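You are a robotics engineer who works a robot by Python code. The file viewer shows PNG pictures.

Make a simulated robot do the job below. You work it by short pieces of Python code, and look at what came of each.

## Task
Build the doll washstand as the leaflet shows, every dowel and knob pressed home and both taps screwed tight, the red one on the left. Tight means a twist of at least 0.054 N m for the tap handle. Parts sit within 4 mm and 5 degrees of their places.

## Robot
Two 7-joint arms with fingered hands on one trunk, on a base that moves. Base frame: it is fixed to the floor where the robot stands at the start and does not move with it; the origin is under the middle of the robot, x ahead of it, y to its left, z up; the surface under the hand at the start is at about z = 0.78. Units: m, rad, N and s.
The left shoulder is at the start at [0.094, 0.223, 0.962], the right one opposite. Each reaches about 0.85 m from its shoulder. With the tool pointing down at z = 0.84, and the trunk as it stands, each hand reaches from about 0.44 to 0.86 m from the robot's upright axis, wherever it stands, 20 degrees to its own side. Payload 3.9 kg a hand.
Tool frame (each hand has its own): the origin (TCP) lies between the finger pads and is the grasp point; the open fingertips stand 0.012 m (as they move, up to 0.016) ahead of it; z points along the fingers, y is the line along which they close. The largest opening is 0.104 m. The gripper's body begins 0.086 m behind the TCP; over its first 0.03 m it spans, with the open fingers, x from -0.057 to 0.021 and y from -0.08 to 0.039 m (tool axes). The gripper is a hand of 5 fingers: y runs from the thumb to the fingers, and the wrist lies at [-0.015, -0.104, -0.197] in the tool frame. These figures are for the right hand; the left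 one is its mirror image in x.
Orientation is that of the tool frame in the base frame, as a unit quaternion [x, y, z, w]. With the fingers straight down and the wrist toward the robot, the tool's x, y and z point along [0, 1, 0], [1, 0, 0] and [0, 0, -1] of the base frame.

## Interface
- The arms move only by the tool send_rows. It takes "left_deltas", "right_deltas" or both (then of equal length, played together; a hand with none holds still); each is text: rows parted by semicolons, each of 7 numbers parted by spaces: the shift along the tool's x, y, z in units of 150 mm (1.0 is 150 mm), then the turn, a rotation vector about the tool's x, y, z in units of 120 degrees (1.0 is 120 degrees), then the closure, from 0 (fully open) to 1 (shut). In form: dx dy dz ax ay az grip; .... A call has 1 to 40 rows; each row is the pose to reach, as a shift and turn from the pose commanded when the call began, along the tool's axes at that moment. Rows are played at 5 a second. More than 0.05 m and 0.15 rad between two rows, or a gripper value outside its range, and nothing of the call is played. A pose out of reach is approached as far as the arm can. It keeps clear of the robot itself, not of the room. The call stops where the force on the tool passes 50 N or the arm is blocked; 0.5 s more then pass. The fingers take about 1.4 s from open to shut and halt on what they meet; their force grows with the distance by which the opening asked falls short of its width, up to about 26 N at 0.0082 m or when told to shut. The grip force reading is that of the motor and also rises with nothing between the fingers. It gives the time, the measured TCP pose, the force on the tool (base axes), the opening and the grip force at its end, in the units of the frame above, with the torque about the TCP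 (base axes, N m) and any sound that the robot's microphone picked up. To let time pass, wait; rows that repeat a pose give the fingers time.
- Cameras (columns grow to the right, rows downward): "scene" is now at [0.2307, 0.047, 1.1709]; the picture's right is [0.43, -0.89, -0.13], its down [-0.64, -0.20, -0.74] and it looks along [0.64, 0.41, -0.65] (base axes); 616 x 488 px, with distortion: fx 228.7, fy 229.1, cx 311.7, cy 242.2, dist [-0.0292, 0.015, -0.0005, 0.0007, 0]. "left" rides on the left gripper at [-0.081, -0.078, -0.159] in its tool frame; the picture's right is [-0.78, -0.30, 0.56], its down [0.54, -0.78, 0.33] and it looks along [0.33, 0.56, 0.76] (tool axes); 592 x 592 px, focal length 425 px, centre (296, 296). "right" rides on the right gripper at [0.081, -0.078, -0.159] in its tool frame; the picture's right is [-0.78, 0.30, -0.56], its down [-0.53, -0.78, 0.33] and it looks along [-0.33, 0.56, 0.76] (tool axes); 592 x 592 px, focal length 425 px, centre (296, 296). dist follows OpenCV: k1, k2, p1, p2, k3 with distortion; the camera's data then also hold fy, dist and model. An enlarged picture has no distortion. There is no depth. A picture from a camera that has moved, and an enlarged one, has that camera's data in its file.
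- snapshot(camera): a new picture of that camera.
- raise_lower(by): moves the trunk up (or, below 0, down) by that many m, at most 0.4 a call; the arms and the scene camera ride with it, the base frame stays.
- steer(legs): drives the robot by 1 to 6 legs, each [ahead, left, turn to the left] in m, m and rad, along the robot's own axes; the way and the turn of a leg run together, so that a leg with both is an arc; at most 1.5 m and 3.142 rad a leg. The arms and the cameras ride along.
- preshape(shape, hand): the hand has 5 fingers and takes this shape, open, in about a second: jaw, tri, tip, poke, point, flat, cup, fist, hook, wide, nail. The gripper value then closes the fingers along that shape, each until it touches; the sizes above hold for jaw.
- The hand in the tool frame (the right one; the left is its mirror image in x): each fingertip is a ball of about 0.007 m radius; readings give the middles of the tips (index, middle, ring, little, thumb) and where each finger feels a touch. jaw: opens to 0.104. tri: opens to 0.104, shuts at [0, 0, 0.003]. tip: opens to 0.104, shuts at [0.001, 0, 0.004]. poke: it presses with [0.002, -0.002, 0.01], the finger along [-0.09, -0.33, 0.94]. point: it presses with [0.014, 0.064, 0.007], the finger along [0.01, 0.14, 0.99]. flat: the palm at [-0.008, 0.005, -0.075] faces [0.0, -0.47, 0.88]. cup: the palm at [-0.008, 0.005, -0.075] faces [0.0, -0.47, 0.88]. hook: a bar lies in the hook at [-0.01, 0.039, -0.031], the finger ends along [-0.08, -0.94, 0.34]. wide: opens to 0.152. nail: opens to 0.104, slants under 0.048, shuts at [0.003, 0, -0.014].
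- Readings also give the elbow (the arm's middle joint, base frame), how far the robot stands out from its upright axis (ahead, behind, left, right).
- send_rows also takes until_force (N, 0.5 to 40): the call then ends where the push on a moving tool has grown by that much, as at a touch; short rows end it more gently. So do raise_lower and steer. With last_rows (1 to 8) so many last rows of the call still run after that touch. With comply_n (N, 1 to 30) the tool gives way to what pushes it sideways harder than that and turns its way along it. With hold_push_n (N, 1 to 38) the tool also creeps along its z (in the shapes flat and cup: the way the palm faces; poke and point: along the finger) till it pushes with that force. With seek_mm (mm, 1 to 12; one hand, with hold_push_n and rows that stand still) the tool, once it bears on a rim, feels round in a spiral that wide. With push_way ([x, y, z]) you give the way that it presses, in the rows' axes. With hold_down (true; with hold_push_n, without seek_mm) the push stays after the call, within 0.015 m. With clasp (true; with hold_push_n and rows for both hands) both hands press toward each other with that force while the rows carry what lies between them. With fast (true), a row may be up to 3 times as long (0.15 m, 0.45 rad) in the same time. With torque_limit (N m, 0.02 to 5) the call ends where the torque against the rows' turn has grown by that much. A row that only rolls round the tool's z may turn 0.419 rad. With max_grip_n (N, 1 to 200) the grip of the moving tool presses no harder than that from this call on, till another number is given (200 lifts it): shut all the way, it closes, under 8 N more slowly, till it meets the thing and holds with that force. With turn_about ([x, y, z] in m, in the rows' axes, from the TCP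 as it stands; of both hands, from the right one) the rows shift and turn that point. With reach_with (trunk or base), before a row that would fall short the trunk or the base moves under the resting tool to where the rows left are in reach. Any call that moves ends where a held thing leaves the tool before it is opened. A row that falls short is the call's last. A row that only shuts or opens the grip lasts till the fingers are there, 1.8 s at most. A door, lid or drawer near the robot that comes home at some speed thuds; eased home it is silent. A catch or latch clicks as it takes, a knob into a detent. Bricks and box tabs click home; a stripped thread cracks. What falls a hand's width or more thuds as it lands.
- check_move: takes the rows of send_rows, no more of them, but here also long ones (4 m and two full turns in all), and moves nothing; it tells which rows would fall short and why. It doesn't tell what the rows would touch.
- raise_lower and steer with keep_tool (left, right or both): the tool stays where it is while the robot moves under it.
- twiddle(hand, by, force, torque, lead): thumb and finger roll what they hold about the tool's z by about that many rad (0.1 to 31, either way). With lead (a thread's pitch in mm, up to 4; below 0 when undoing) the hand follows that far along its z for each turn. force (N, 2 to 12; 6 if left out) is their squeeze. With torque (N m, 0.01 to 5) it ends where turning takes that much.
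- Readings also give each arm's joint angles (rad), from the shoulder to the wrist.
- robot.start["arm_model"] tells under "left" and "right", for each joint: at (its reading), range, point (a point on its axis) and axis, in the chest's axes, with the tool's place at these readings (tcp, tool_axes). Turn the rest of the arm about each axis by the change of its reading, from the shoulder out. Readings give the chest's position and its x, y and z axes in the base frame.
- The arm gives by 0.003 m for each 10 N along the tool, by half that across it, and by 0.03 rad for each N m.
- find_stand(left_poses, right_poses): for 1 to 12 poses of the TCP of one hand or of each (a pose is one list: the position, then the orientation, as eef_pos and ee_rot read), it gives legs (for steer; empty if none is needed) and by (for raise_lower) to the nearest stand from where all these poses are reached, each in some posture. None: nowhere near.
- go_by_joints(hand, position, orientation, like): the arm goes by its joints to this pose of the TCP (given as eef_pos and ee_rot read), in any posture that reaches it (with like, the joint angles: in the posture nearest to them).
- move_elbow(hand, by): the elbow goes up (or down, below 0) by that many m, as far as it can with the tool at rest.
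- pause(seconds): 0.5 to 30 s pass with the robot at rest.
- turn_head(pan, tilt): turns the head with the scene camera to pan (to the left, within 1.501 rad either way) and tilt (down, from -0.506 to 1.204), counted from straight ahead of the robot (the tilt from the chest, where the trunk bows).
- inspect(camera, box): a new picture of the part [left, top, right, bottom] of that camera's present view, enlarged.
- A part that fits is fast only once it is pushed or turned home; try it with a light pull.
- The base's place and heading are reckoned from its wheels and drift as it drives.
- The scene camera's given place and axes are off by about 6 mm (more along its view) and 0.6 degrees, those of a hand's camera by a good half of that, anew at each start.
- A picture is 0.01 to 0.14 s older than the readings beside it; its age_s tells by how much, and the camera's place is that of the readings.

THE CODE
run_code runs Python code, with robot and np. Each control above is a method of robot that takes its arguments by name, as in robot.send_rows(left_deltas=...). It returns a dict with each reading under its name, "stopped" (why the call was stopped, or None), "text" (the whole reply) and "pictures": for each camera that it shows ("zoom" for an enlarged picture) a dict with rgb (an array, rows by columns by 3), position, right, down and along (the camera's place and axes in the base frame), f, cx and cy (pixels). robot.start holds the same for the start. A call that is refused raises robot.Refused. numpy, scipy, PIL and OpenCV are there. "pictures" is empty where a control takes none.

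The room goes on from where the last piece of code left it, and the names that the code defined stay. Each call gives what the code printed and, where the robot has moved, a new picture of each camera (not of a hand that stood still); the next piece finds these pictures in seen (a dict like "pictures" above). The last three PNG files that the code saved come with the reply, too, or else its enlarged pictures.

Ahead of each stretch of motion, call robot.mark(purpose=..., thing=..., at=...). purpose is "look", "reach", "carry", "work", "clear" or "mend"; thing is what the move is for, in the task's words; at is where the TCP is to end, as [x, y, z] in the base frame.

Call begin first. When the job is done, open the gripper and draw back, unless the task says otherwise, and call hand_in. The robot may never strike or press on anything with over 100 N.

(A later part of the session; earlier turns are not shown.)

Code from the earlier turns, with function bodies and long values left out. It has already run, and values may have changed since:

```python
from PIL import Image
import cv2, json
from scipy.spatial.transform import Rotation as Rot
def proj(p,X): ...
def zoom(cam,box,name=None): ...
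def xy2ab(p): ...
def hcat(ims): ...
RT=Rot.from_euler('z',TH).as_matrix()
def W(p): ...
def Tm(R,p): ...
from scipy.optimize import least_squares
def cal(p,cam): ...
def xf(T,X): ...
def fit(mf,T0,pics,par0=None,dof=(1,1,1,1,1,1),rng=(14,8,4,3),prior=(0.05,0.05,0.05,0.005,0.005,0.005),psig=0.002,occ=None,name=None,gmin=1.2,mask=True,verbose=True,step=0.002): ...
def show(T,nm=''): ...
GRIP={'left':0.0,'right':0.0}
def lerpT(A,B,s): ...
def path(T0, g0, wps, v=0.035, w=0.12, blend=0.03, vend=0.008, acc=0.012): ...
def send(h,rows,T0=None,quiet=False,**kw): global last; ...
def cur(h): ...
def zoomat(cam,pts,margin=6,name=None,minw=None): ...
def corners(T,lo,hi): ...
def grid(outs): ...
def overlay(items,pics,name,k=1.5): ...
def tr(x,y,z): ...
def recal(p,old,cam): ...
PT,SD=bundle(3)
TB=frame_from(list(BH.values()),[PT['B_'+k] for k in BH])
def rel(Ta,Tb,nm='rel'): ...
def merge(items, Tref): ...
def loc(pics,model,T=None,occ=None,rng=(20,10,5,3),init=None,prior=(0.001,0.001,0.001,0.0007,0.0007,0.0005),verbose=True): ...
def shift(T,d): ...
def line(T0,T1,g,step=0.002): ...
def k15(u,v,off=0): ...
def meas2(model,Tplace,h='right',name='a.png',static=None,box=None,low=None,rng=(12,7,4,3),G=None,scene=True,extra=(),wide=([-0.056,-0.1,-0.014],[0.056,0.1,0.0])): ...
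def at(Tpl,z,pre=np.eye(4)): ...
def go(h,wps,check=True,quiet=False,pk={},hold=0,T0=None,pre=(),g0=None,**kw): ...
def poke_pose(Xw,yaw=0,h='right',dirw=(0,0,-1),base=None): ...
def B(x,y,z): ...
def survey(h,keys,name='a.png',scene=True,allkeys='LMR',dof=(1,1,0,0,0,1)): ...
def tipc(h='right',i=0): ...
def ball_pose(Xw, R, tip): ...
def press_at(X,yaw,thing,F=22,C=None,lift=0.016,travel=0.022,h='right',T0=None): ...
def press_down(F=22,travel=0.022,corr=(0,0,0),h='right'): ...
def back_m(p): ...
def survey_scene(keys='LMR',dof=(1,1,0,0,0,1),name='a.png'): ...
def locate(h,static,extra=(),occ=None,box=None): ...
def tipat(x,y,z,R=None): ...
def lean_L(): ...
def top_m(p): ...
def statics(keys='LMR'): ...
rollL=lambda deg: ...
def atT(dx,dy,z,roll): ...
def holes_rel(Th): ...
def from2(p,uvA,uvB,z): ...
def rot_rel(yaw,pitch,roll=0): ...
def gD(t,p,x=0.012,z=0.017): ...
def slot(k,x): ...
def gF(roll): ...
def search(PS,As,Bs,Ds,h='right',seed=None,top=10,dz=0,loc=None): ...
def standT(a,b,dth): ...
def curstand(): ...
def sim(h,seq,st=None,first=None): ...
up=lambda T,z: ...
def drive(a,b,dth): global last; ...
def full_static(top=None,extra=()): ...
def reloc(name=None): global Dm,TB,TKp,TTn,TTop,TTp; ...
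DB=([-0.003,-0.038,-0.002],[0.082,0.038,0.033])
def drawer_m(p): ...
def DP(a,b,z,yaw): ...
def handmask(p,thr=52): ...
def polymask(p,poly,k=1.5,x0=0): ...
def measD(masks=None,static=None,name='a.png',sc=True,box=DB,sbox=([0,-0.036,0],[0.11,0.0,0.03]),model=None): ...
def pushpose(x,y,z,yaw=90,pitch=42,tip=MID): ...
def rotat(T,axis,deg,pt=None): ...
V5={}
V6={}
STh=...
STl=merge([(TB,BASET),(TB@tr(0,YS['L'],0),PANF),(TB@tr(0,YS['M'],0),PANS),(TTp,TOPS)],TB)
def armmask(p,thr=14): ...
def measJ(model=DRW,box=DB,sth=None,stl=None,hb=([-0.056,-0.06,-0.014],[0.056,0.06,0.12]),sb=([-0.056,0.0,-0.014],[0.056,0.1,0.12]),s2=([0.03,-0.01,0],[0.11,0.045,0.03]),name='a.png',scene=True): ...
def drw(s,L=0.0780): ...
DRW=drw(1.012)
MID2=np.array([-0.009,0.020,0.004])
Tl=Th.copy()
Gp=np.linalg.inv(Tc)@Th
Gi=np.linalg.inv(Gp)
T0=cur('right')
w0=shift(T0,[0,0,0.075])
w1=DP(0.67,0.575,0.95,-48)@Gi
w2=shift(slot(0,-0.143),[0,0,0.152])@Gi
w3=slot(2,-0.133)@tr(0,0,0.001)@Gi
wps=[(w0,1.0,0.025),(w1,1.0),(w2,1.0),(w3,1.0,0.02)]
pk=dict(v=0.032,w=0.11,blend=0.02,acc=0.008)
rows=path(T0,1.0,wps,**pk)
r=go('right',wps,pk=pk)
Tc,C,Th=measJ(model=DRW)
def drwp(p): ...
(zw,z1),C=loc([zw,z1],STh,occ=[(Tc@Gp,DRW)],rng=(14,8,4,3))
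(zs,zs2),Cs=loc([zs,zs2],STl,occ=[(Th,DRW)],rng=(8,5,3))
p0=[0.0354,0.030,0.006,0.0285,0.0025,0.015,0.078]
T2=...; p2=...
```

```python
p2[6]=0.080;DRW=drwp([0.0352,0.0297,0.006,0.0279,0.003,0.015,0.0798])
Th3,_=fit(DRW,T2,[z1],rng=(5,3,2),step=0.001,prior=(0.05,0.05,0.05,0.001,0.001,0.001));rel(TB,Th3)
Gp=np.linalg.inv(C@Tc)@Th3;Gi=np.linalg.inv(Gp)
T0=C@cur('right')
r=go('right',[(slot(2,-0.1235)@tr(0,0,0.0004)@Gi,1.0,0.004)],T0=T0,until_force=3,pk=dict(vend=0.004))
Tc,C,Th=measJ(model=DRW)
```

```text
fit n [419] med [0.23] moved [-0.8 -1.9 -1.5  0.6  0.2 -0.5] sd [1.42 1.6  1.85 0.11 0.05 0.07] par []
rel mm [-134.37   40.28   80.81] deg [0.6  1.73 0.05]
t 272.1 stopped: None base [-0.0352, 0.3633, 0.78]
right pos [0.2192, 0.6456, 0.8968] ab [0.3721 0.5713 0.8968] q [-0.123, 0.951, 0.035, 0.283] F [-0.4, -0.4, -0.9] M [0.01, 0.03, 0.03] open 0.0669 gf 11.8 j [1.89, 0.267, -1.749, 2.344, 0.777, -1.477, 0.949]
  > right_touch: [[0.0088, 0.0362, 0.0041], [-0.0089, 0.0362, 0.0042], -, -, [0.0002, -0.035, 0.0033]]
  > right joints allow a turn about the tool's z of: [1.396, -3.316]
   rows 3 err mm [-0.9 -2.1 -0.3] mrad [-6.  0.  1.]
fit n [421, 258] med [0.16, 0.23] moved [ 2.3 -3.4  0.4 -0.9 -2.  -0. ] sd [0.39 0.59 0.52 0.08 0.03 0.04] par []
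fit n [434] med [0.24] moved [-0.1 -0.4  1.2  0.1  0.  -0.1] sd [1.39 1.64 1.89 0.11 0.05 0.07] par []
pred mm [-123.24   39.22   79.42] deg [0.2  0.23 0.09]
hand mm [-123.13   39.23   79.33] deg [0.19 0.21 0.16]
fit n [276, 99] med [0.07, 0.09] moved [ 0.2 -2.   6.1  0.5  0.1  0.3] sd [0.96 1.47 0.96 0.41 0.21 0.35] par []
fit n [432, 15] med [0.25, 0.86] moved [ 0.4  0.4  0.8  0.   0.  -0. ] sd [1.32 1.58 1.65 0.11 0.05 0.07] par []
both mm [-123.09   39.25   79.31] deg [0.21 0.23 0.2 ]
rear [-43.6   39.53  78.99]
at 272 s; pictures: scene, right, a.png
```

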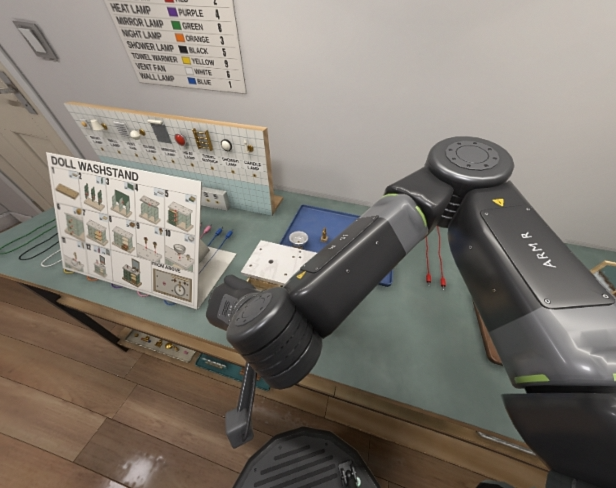

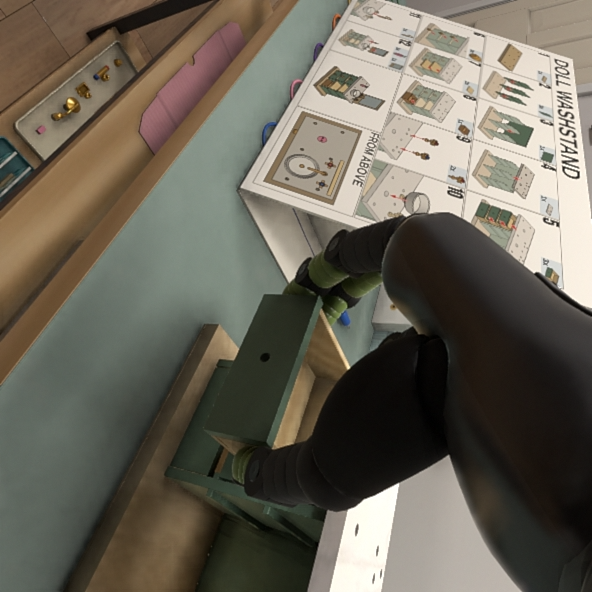

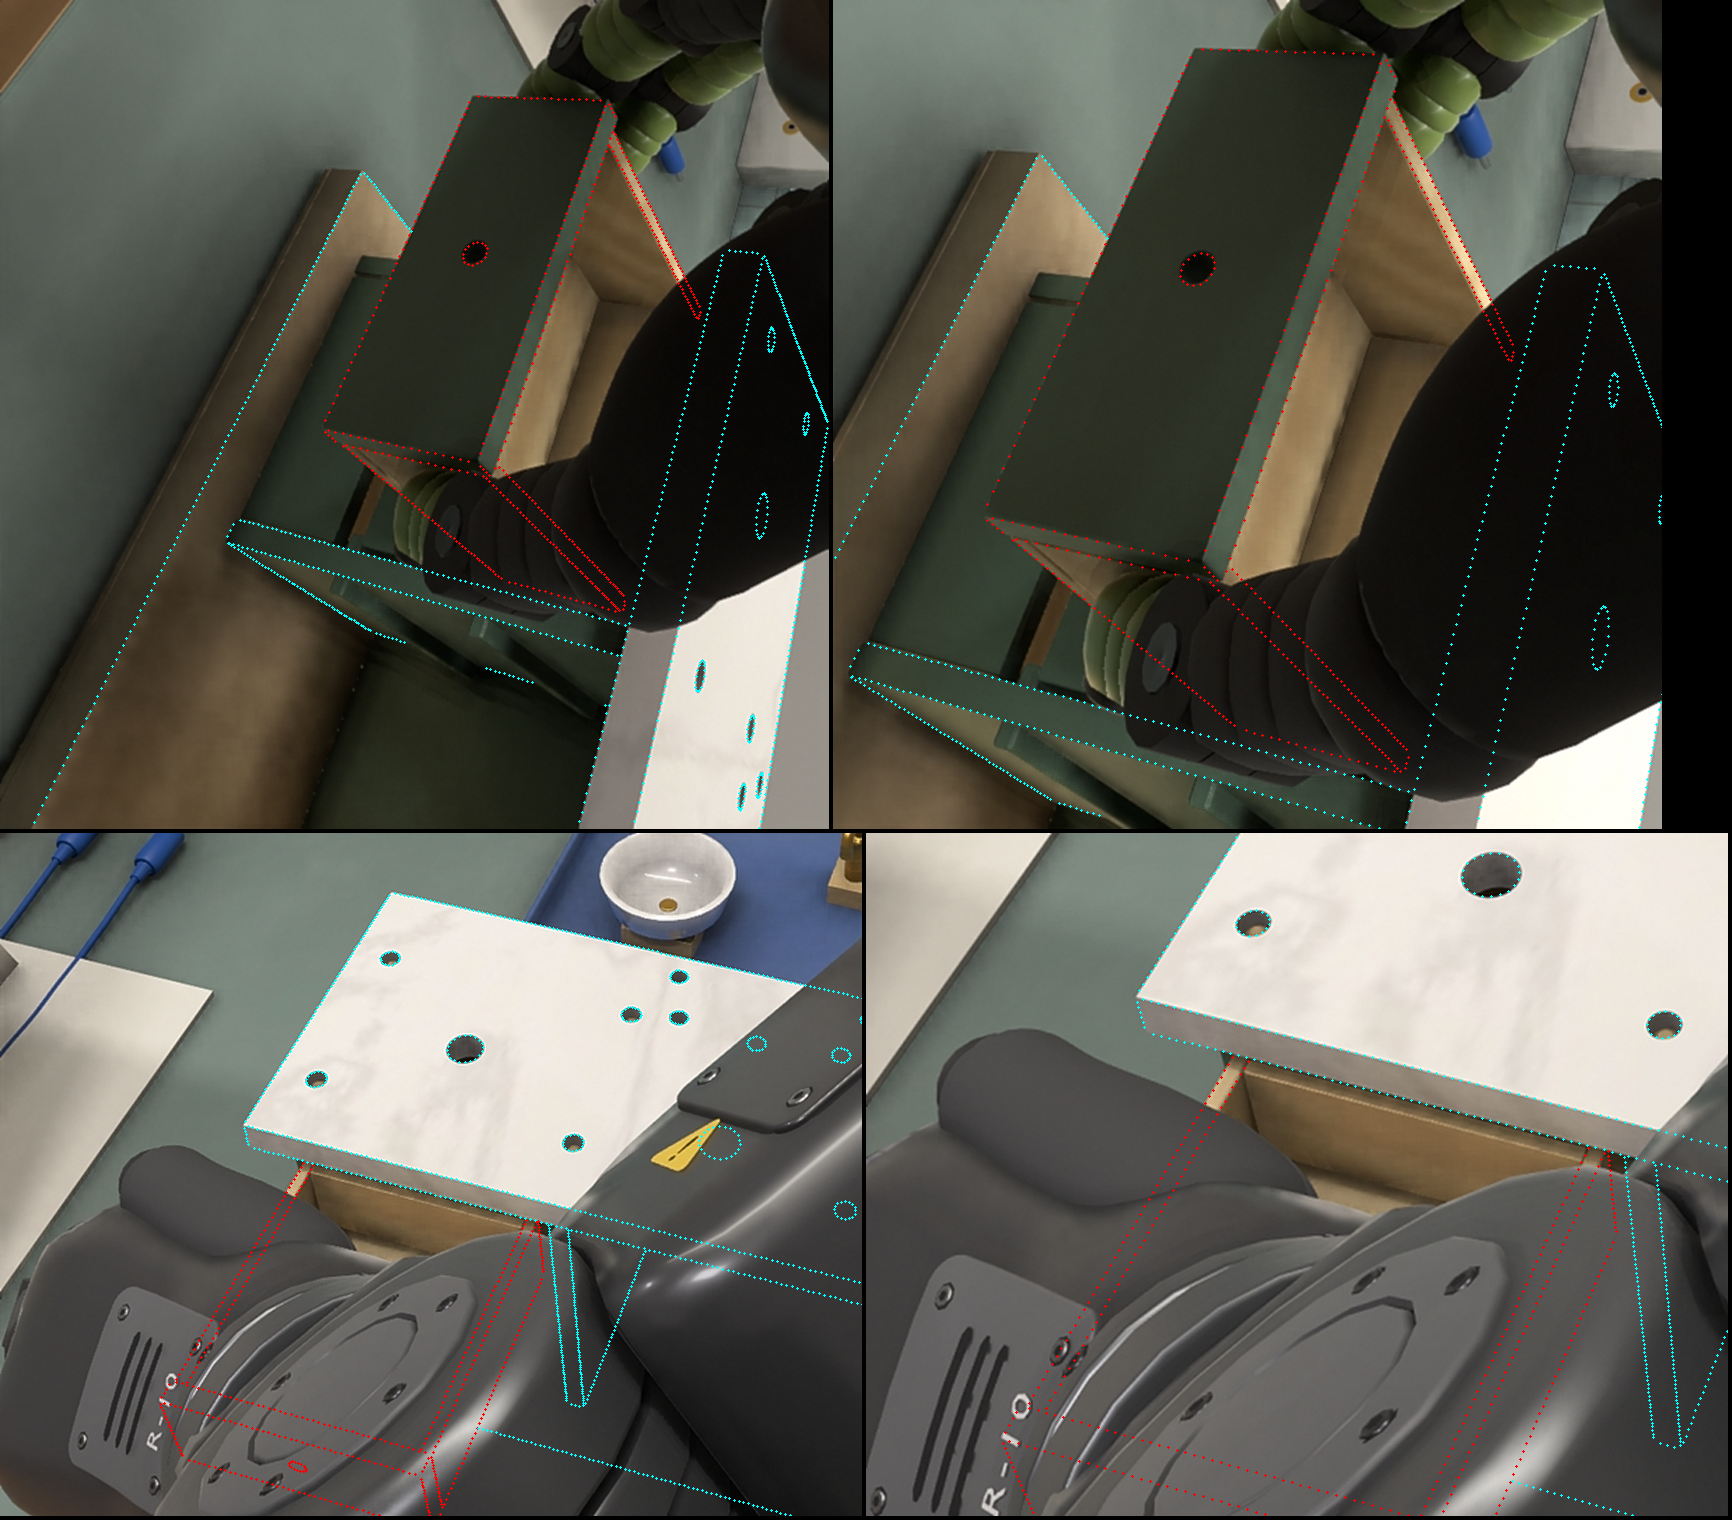

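```python
T0=C@cur('right')
Tb=slot(2,-0.110)@tr(0,0,0.0002)@Gi;Tc_=slot(2,-0.0715)@tr(0,0,-0.001)@Gi
r=send('right',line(T0,Tb,1.0,0.003)+line(Tb,Tc_,1.0,0.005),T0,until_force=2.5)
Tc,C,Th=measJ(model=DRW,scene=False)
```

```text
t 275.3 stopped: None base [-0.0352, 0.3633, 0.78]
right pos [0.2679, 0.6577, 0.8943] ab [0.4223 0.571  0.8943] q [-0.123, 0.951, 0.035, 0.283] F [0.8, 0.0, -1.1] M [-0.01, 0.02, 0.01] open 0.0668 gf 12.1 j [1.909, 0.405, -1.784, 2.292, 0.766, -1.33, 0.826]
  > right_touch: [[0.0093, 0.0357, 0.0039], [-0.0086, 0.0358, 0.0042], -, -, [-0.0011, -0.0353, 0.0033]]
  > right joints allow a turn about the tool's z of: [1.92, -3.84]
fit n [512, 253] med [0.18, 0.25] moved [ 2.1 -2.1  0.5 -0.2 -1.6  0.3] sd [0.39 0.48 0.5  0.06 0.03 0.04] par []
fit n [356] med [0.24] moved [-6.3  2.6  7.4  0.1 -0.3  0.3] sd [1.29 2.27 1.7  0.12 0.05 0.08] par []
pred mm [-72.45  38.42  77.28] deg [0.26 0.06 0.12]
hand mm [-72.37  38.11  77.56] deg [-0.1   0.22  0.55]
at 275 s; pictures: scene, right, a.png
```

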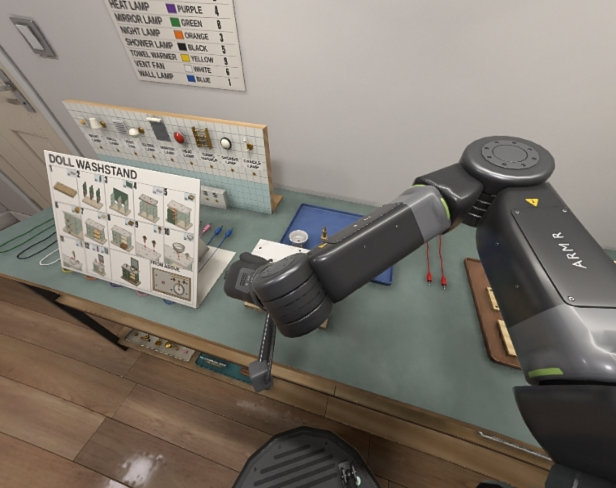

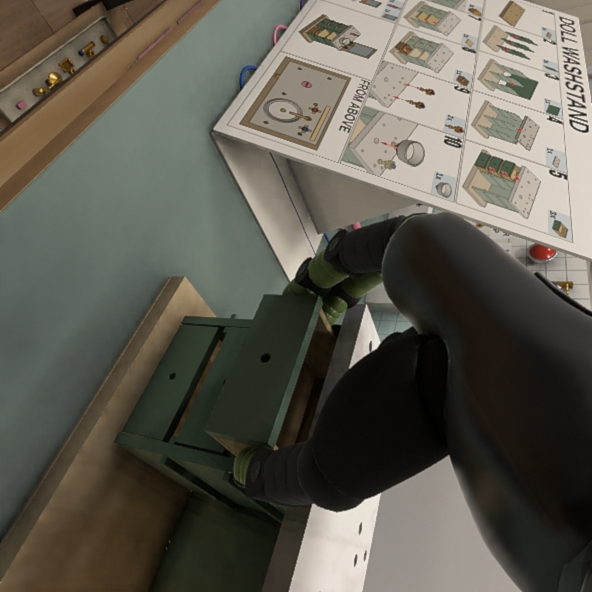

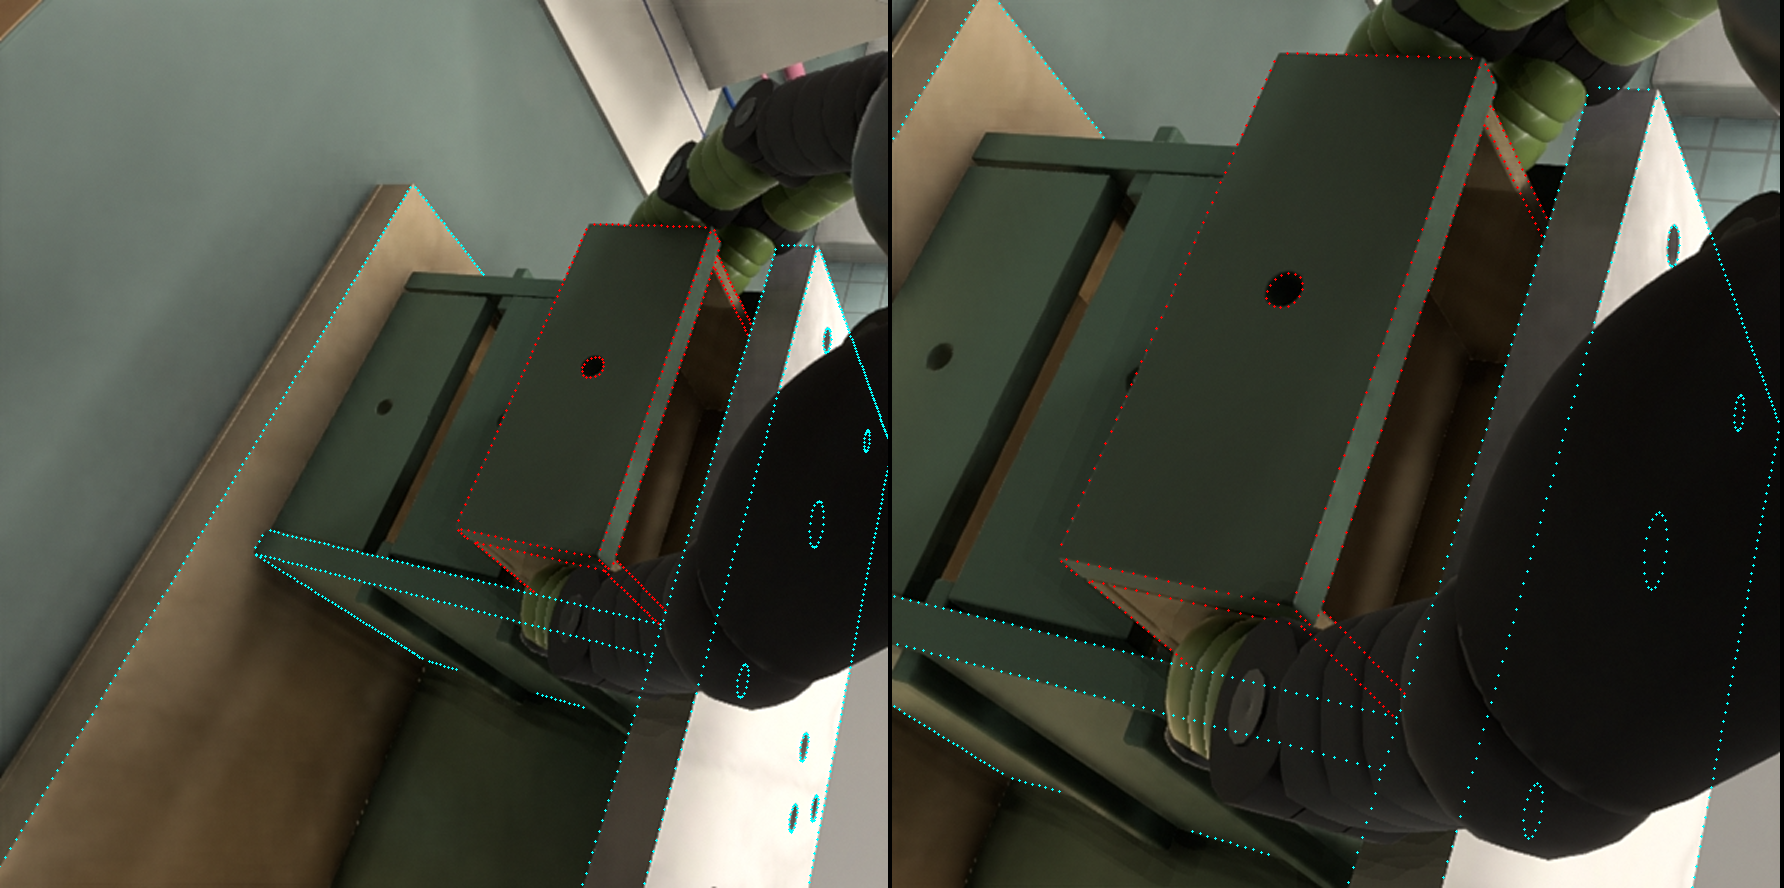

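```python
robot.mark(purpose='work',thing='third drawer',at=list(map(float,pushpose(-0.04,0.039,0.091,90,48,MID2)[:3,3])))
T0=C@cur('right')
w1=shift(rotat(T0,TB[:3,1],-8),[-0.037,0,-0.005]);w2=pushpose(-0.082,0.039,0.091,90,48,MID2)
r=go('right',[(w1,0.22,0.016),(w2,0.75,0.012)],T0=T0,pre=[(T0,0.22)],pk=dict(blend=0.004))
zr=zoomat('right',corners(TB,[-0.09,-0.01,0.03],[-0.03,0.09,0.12]),name='a.png')
T0=C@cur('right')
r=send('right',line(T0,pushpose(-0.0402,0.039,0.091,90,48,MID2),0.75,0.005),T0,until_force=2.5)
zr=zoomat('right',corners(TB,[-0.06,-0.01,-0.0],[-0.03,0.09,0.12]),name='r.png')
```

```text
t 278.2 stopped: None base [-0.0352, 0.3633, 0.78]
right pos [0.2338, 0.6306, 0.8846] ab [0.3825 0.5532 0.8846] q [-0.114, 0.906, 0.05, 0.404] F [-0.5, -0.3, -0.4] M [0.03, -0.01, -0.03] open 0.0277 gf 0.1 j [1.897, 0.154, -1.906, 2.417, 0.572, -1.717, 1.012]
  > right joints allow a turn about the tool's z of: [0.349, -3.142]
   rows 8 err mm [-1.2 -0.3  1.3] mrad [-2. -3. -3.]
t 280.4 stopped: None base [-0.0352, 0.3633, 0.78]
right pos [0.2758, 0.6395, 0.8844] ab [0.4254 0.5514 0.8844] q [-0.111, 0.905, 0.049, 0.407] F [-1.1, 0.3, 1.7] M [0.04, -0.03, 0.02] open 0.0251 gf 0.0 j [1.92, 0.288, -1.958, 2.388, 0.515, -1.576, 0.939]
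  > right_touch: [-, [-0.0124, 0.0196, 0.0117], -, -, -]
  > right joints allow a turn about the tool's z of: [0.524, -3.316]
at 280 s; pictures: scene, right, a.png, r.png
```

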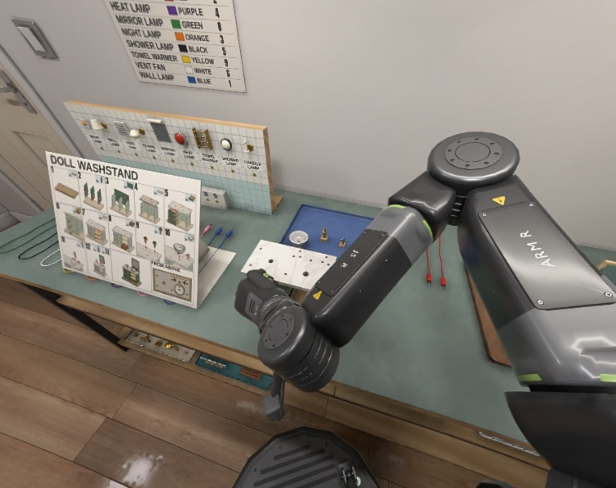

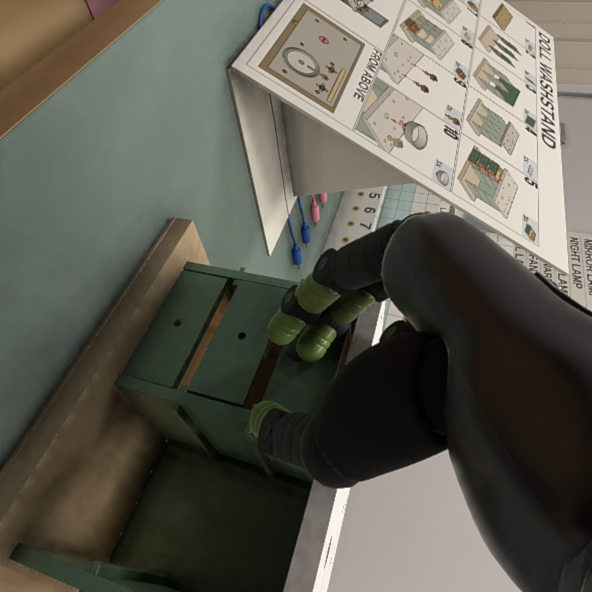

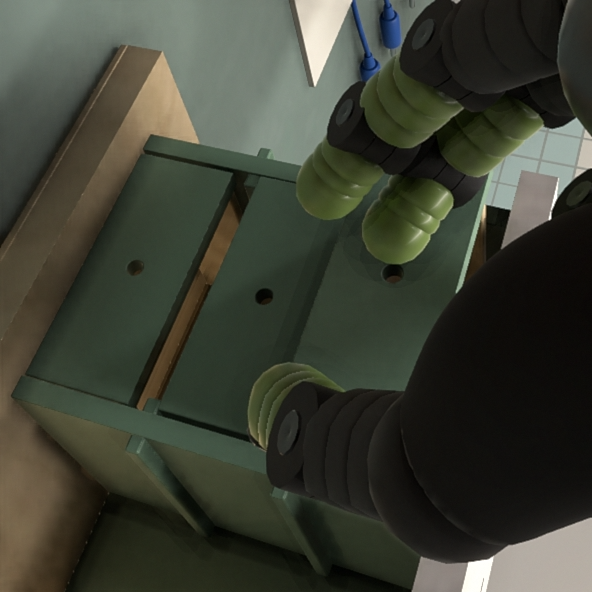

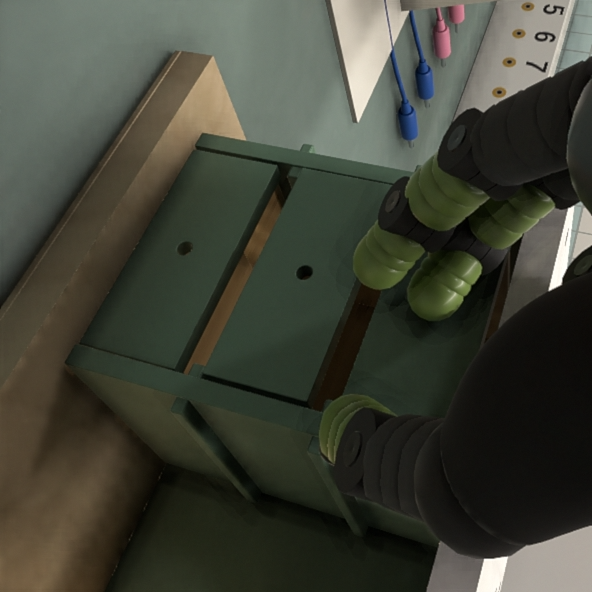

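```python
def knobm(p):
    R,z0,z1,zt,rt,rc,hc,hw,hh=p   # origin: holder top, z up
    e=1e-4
    return dict(cyls=[([0,0,z0],[0,0,z1],R)],circles=[((0,0,zt),(0,0,1),rt)],boxes=[([-hw,-hw,-hh],[hw,hw,0])],occ=[])
k3=PT['k3'].copy()
Tk=Tm(TB[:3,:3],k3-[0,0,0.011])
pk0=[0.006,0.003,0.009,0.011,0.0035,0.004,0.001,0.008,0.007]
overlay([(Tk,knobm(pk0))],[V5['knob'],V6['knob']],'a.png')
```

```text
at 280 s; pictures: a.png
```

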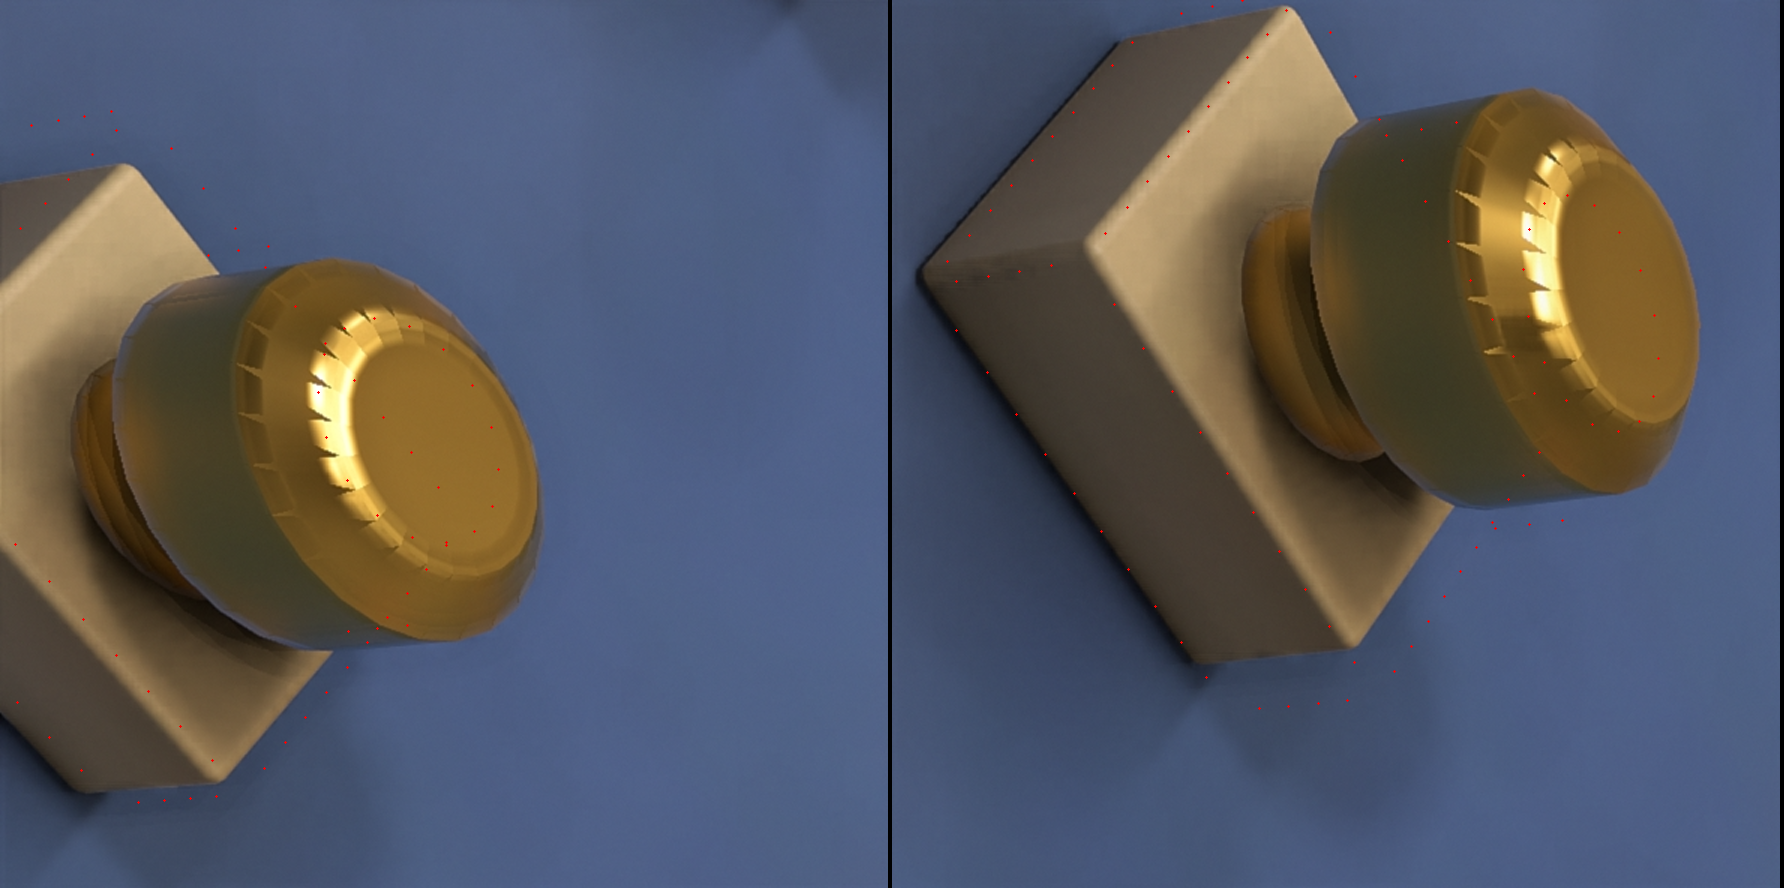

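```python
def ray(p,u,v):
    d=np.array(p['right'])*(u-p['cx'])/p['f']+np.array(p['down'])*(v-p['cy'])/p['f']+np.array(p['along']);return np.array(p['position']),d/np.linalg.norm(d)
def holder(p,obs,c0,zb=0.785,k=1.0):
    # obs: list of ((sx,sy,top),(u,v))
    def f(x):
        return np.concatenate([proj(p,(W([x[0]+sx*x[2],x[1]+sy*x[2],zb+t*x[3]]))[None])[0]-((np.array(uv)+0.5)/k-0.5) for (sx,sy,t),uv in obs])
    s=least_squares(f,[c0[0],c0[1],0.008,0.007],x_scale=0.001);print('holder',s.x.round(4),'res',np.abs(s.fun).max().round(1));return s.x
def rz(p,c,uv,k=1.0,r=None,far=False):
    o,d=ray(p,*((np.array(uv)+0.5)/k-0.5));c=W([c[0],c[1],0])[:2]
    t0=((c-o[:2])@d[:2])/(d[:2]@d[:2]);m=np.linalg.norm(o[:2]+t0*d[:2]-c)
    if r is None: return round(m*1000,2),round((o[2]+t0*d[2]),4)
    t=t0+(1 if far else -1)*np.sqrt(max(r*r-m*m,0))/np.linalg.norm(d[:2]);return round(o[2]+t*d[2],4)
p=V6['knob']
hx=holder(p,[((-1,-1,1),(196,243)),((-1,-1,0),(28,270)),((-1,1,1),(398,7)),((-1,1,0),(230,40)),((1,-1,1),(463,645)),((1,-1,0),(306,662))],[0.632,0.372],k=1.5)
for nm,uv in [('head sil top L',(625,91)),('head sil bot L',(465,120)),('head sil top R',(728,493)),('head sil bot R',(600,509)),('collar L',(400,207)),('collar R',(465,460)),('flat L',(700,148)),('flat R',(765,421))]: print(nm,rz(p,hx,uv,1.5))
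for nm,uv,r,far in [('head bottom',(424,300),0.0056,0),('head cyl top',(563,280),0.0056,0),('flat near',(670,280),0.0035,0),('flat far',(806,290),0.0035,1),('collar bottom',(353,320),0.0037,0)]: print(nm,rz(p,hx,uv,1.5,r,far))
```

```text
holder [0.6311 0.3723 0.0072 0.0076] res 4.5
head sil top L (np.float64(5.81), np.float64(0.8037))
head sil bot L (np.float64(5.83), np.float64(0.797))
head sil top R (np.float64(6.09), np.float64(0.8037))
head sil bot R (np.float64(6.11), np.float64(0.798))
collar L (np.float64(3.75), np.float64(0.793))
collar R (np.float64(4.06), np.float64(0.7925))
flat L (np.float64(3.93), np.float64(0.8059))
flat R (np.float64(4.07), np.float64(0.8058))
head bottom 0.7974
head cyl top 0.8032
flat near 0.8058
flat far 0.8062
collar bottom 0.7925
at 280 s; pictures: none, as the robot has not moved
```

```python
TIPC=np.array([0.0005,0,0.0036])
def gK(tilt,h=0.0082):
    R=rot_rel(90,-tilt);return Tm(R,np.array([0,0,h])-R@TIPC)
RY=Rot.from_euler('y',-90,degrees=True).as_matrix()
ZK=[0.015,0.0538,0.0918]
def kplace(i,d=0.0,spin=0): return TB@Tm(RY,[-0.040-d,0.039,ZK[i]])@Tm(Rot.from_euler('z',spin,degrees=True).as_matrix(),[0,0,0])
def kpick(k,yaw): return Tm(RT@Rot.from_euler('z',yaw-90,degrees=True).as_matrix(),[PT[k][0],PT[k][1],0.7926])
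T0=cur('right')
for tilt in (15,25):
  g=gK(tilt)
  for i,k,yaw in [(0,'k3',15),(1,'k2',10),(2,'k1',-5)]:
    a=kpick(k,yaw)@g;b=kplace(i,0.03)@g
    mid=Tm(lerpT(a,b,0.6)[:3,:3],W([0.46,0.50,0.96]))
    print(tilt,k,sim('right',[shift(T0,[-0.03,0,0.08]),up(a,0.15),a,up(a,0.14),mid,Tm(b[:3,:3],b[:3,3]*[1,1,0]+[0,0,0.95]),b,kplace(i,-0.003)@g]))
```

```text
15 k3 every row is in reach
15 k2 every row is in reach
15 k1 every row is in reach
25 k3 every row is in reach
25 k2 every row is in reach
25 k1 every row is in reach
at 280 s; pictures: scene
```

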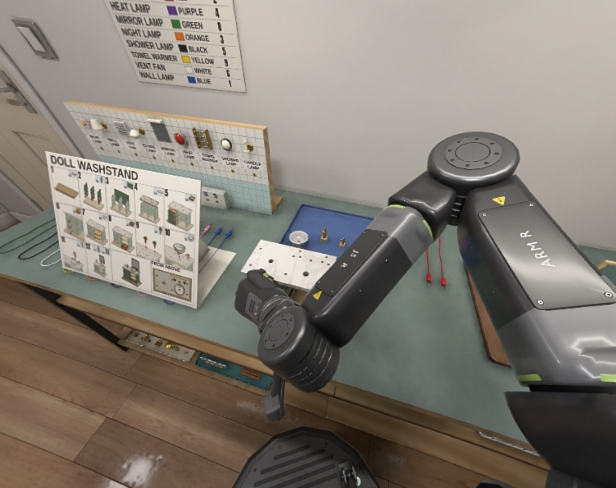

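```python
gk=gK(15)
Tg=kpick('k3',15)@gk
robot.mark(purpose='reach',thing='first knob',at=list(map(float,Tg[:3,3])))
T0=cur('right')
w1=shift(T0,[-0.024,0,0.008]);w2=shift(T0,[-0.024,-0.01,0.08]);w4=shift(Tg,[0,0,0.065])
w3=Tm(lerpT(T0,Tg,0.8)[:3,:3],W([0.585,0.41,0.96]))
wps=[(w1,0.75,0.02),(w2,0.7),(w3,0.6),(w4,0.5)]
r=go('right',wps,pk=dict(blend=0.025,acc=0.01))
last=robot.preshape(shape='tip',hand='right');GRIP['right']=0;print(last['right_fingertips'])
z1=zoomat('right',[PT['k3']+d for d in ([0.012,0.012,0.005],[-0.012,-0.012,-0.02],[0.012,-0.012,0.005],[-0.012,0.012,-0.02])],minw=100)
zs=zoomat('scene',np.vstack([[PT['k3']],xf(cur('right'),np.array([[-0.06,0,-0.06],[0,0.06,0],[0,-0.06,0]]))]),margin=15)
Image.fromarray(hcat([z1['rgb'],zs['rgb']])).save('a.png')
```

```text
t 285.3 stopped: None base [-0.0352, 0.3633, 0.78]
right pos [0.5202, 0.5135, 0.8667] ab [0.6311 0.3688 0.8667] q [0.499, 0.856, 0.065, -0.115] F [-0.1, -0.4, 0.8] M [-0.01, 0.02, 0.01] open 0.0512 gf 0.0 j [1.635, 1.267, -1.588, 2.101, 0.979, -1.045, 1.354]
  > right joints allow a turn about the tool's z of: [2.094, -3.84]
   rows 20 err mm [-1.6 -0.2 -3.5] mrad [ 2.  6. -2.]
[[0.0005, 0.0583, 0.0019], [-0.0087, -0.0031, -0.0441], [-0.0253, -0.0067, -0.0559], [-0.0359, -0.0076, -0.0624], [0.0006, -0.0588, 0.0007]]
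at 287 s; pictures: scene, right, a.png
```

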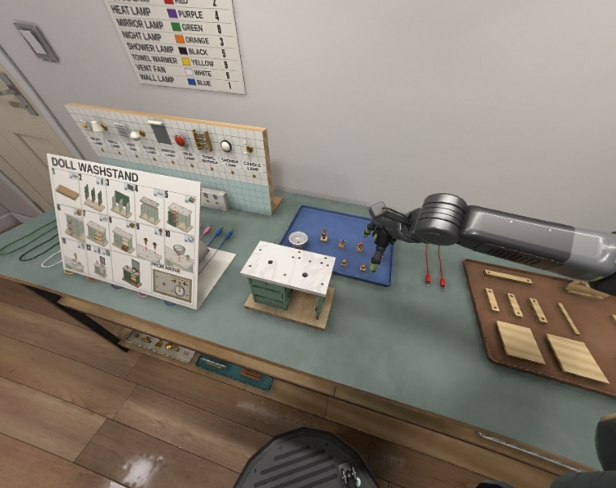

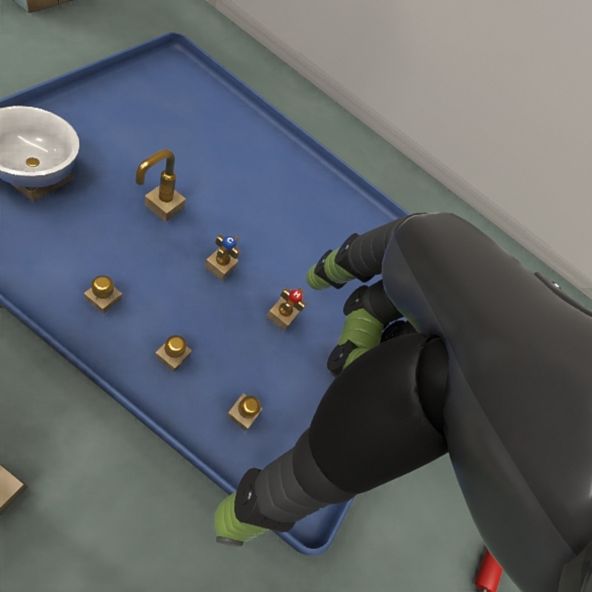

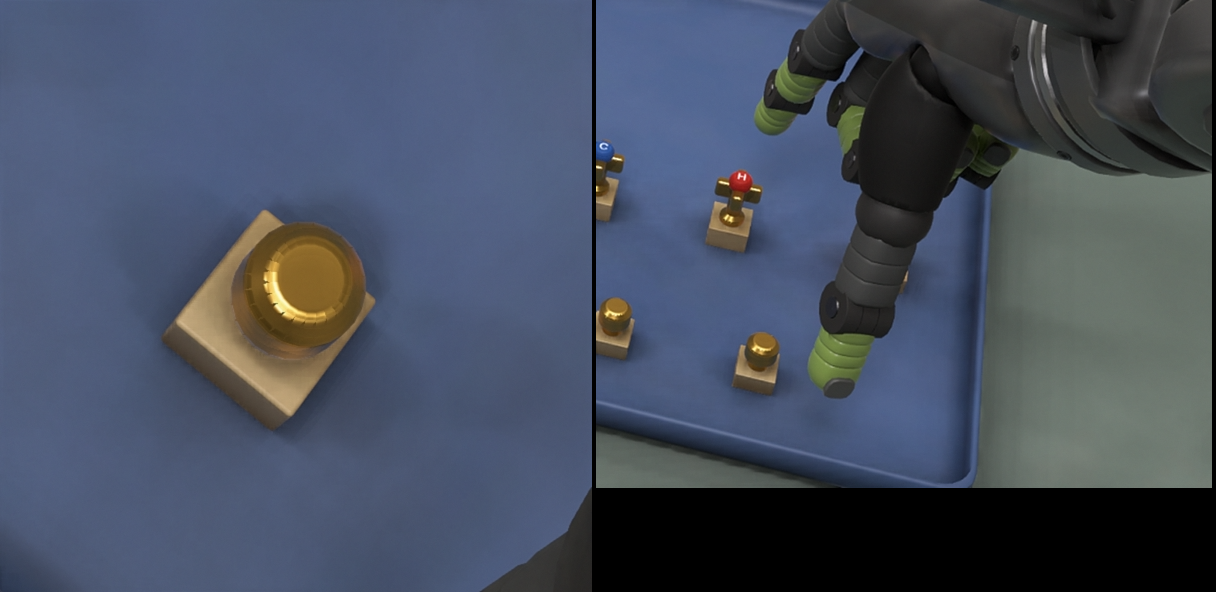

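```python
V8={k:cal(zoom('right',b),'right') for k,b in dict(spout=[110,130,215,235],tapC=[175,205,275,305],tapH=[237,258,337,358],basin=[0,90,120,210],k1=[53,243,153,343],k2=[124,302,224,402],k3=[196,360,296,460]).items()}
KN=dict(cyls=[([0,0,0.0052],[0,0,0.0102],0.006)],circles=[((0,0,0.0134),(0,0,1),0.0037)])
KH=dict(KN,boxes=[([-0.0074,-0.0074,-0.0076],[0.0074,0.0074,0])],occ=[([-0.0045,-0.0045,0.004],[0.0045,0.0045,0.013])])
KP={}
for k in('k1','k2','k3'):
    T,_=fit(KH,Tm(RT,[PT[k][0],PT[k][1],0.7926]),[V8[k]],dof=(0,0,0,1,1,0),rng=(30,16,8,4),step=0.0005,mask=False);KP[k]=T;show(T,k)
overlay([(KP[k],KH) for k in KP],[V8[k] for k in KP],'a.png',k=1.0)
Image.fromarray(grid([V8[k]['rgb'] for k in('spout','tapC','tapH','basin')])).save('b.png')
```

```text
fit n [207] med [0.74] moved [ 0.   0.   0.  -0.1  0.9  0. ] sd [0.   0.   0.   0.02 0.02 0.  ] par []
k1 ab [0.6328 0.4822 0.7926] rpy [0. 0. 0.]
fit n [221] med [0.78] moved [ 0.   0.   0.  -0.3  0.4  0. ] sd [0.   0.   0.   0.02 0.02 0.  ] par []
k2 ab [0.632  0.4272 0.7926] rpy [0. 0. 0.]
fit n [236] med [0.74] moved [ 0.   0.   0.  -0.4  0.3  0. ] sd [0.   0.   0.   0.02 0.01 0.  ] par []
k3 ab [0.6313 0.3722 0.7926] rpy [0. 0. 0.]
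at 291 s; pictures: a.png, b.png
```

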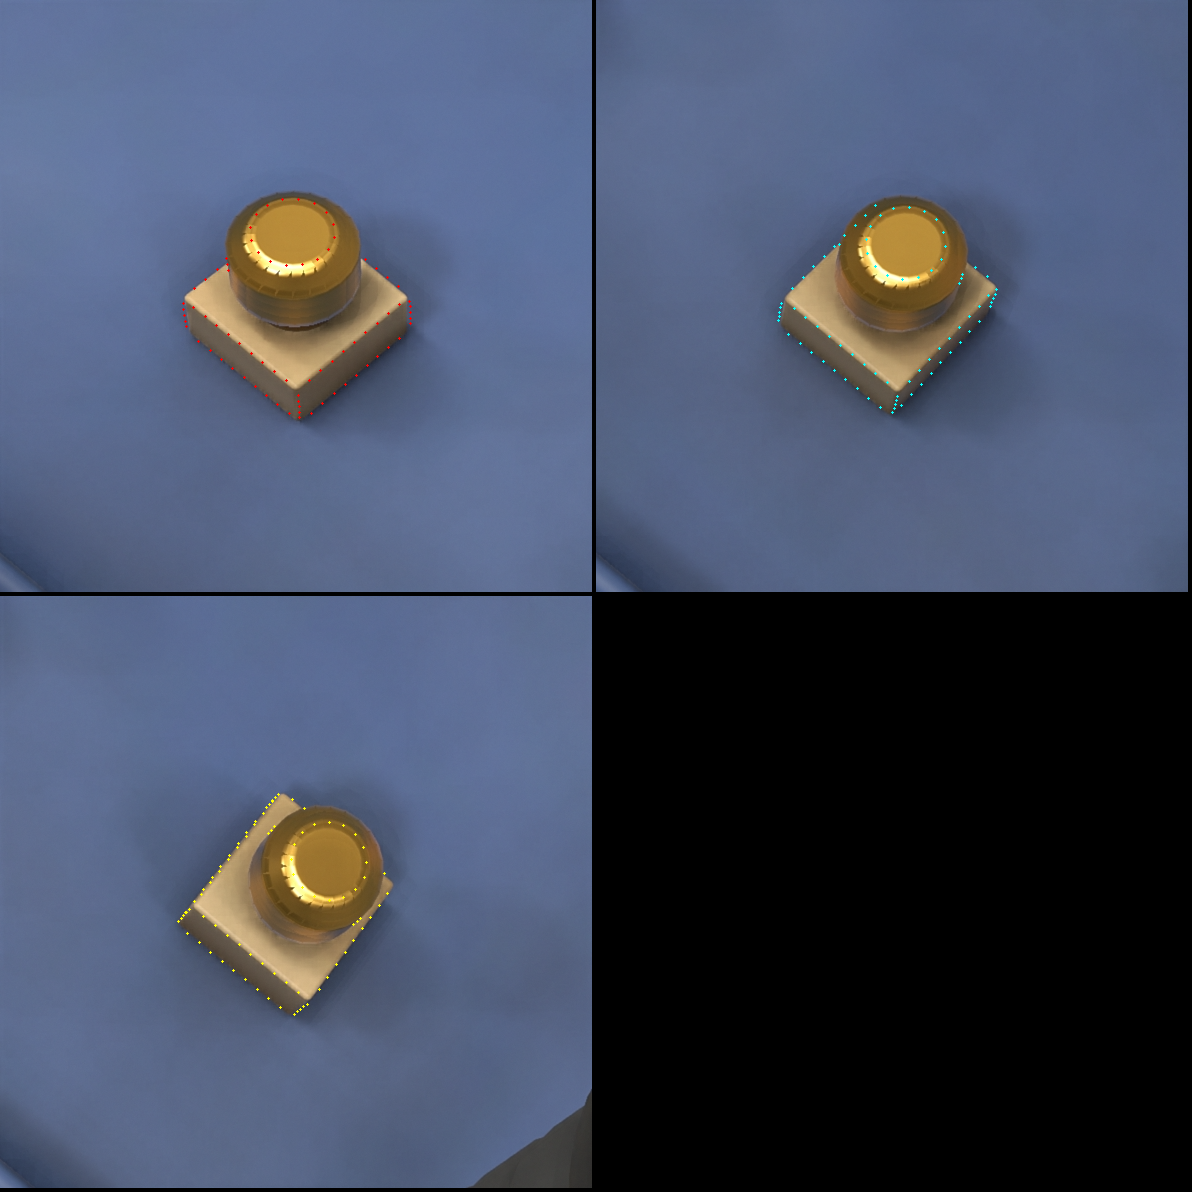

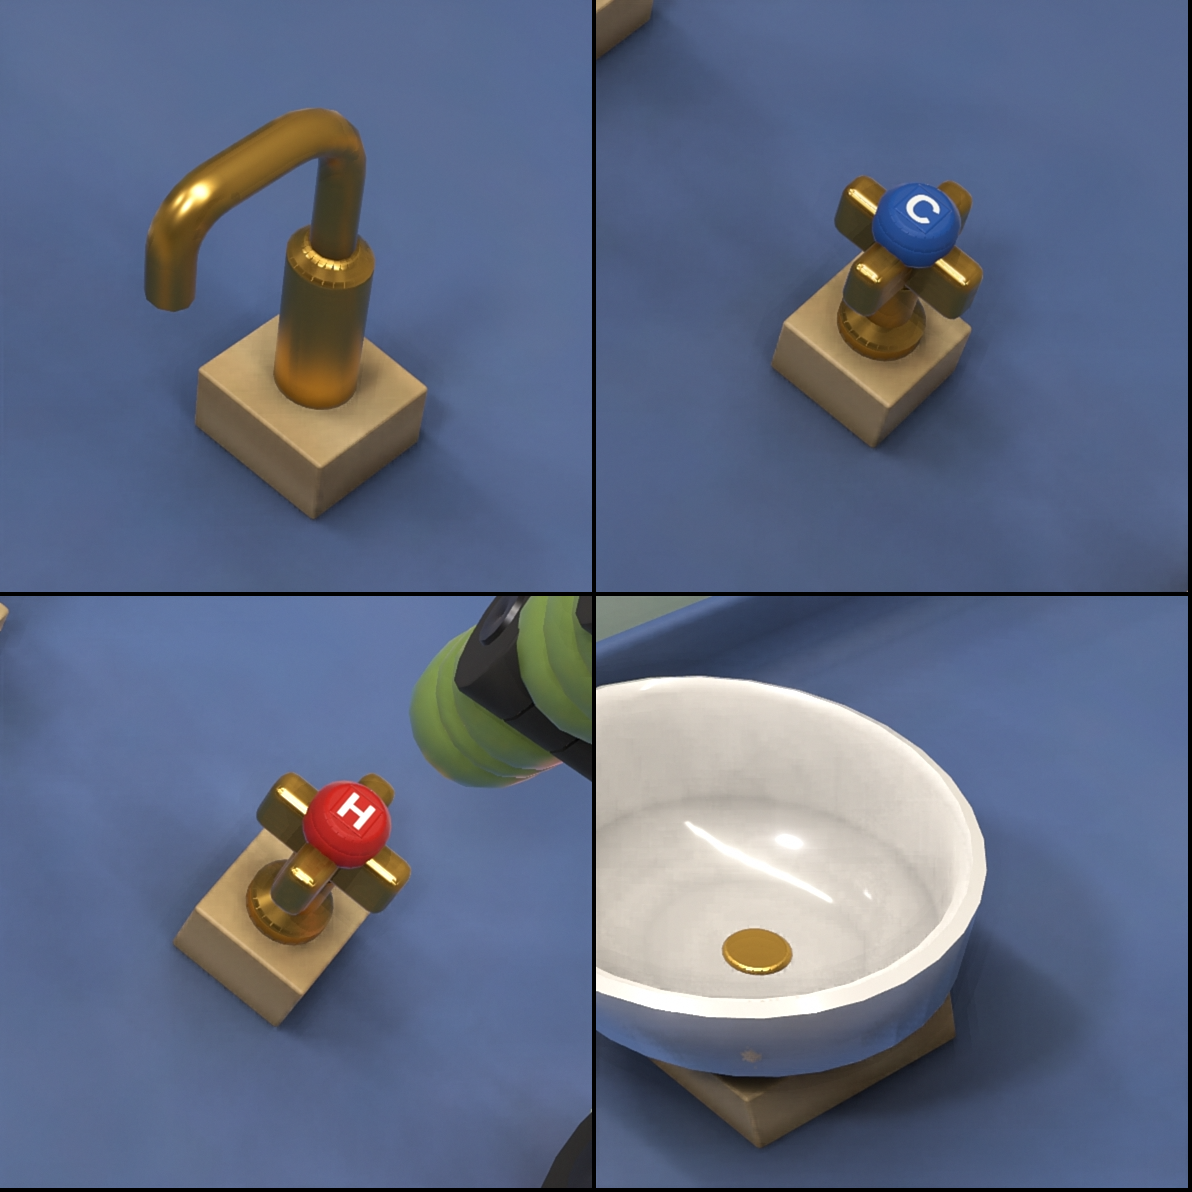

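```python
def kpick(k,yaw): return KP[k]@Tm(Rot.from_euler('z',yaw-90,degrees=True).as_matrix(),[0,0,0])
Tg=kpick('k3',15)@gk
r=go('right',[(up(Tg,0.009),0.77,0.014)],pk=dict(vend=0.005))
print(r['right_fingertips'])
def knobloc(T,name='a.png',sc=True):
    c=xf(T,np.array([[x,y,z] for x in(-0.02,0.02) for y in(-0.02,0.02) for z in(-0.008,0.03)]))
    z1=zoomat('right',c,minw=100)
    T1,_=fit(KH,T,[z1],dof=(0,0,0,1,1,0),rng=(20,10,5),step=0.0005)
    zs=zoomat('scene',c,minw=100)
    overlay([(T1,KH)],[z1,zs],name,k=1.4);return T1
KP['k3']=knobloc(KP['k3']);rel(kpick('k3',15)@gk,cur('right'))
```

```text
t 294.8 stopped: None base [-0.0352, 0.3633, 0.78]
right pos [0.5202, 0.5163, 0.815] ab [0.6318 0.3715 0.815 ] q [0.504, 0.854, 0.066, -0.115] F [-0.9, 0.1, -0.1] M [0.01, -0.01, 0.0] open 0.0305 gf 4.0 j [1.592, 1.241, -1.695, 2.077, 0.836, -0.951, 1.457]
  > right joints allow a turn about the tool's z of: [2.094, -0.524]
   rows 6 err mm [-0.9  0.4  0.3] mrad [1. 3. 5.]
[[0.001, 0.0172, 0.0028], [-0.0093, -0.0044, -0.048], [-0.0253, -0.0067, -0.0559], [-0.0359, -0.0076, -0.0624], [0.0, -0.0245, 0.0019]]
fit n [217] med [0.78] moved [ 0.   0.   0.  -0.1 -1.3  0. ] sd [0.   0.   0.   0.02 0.02 0.  ] par []
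rel mm [ 4.2  -0.33 -8.51] deg [0.03 0.15 0.27]
at 295 s; pictures: scene, right, a.png
```

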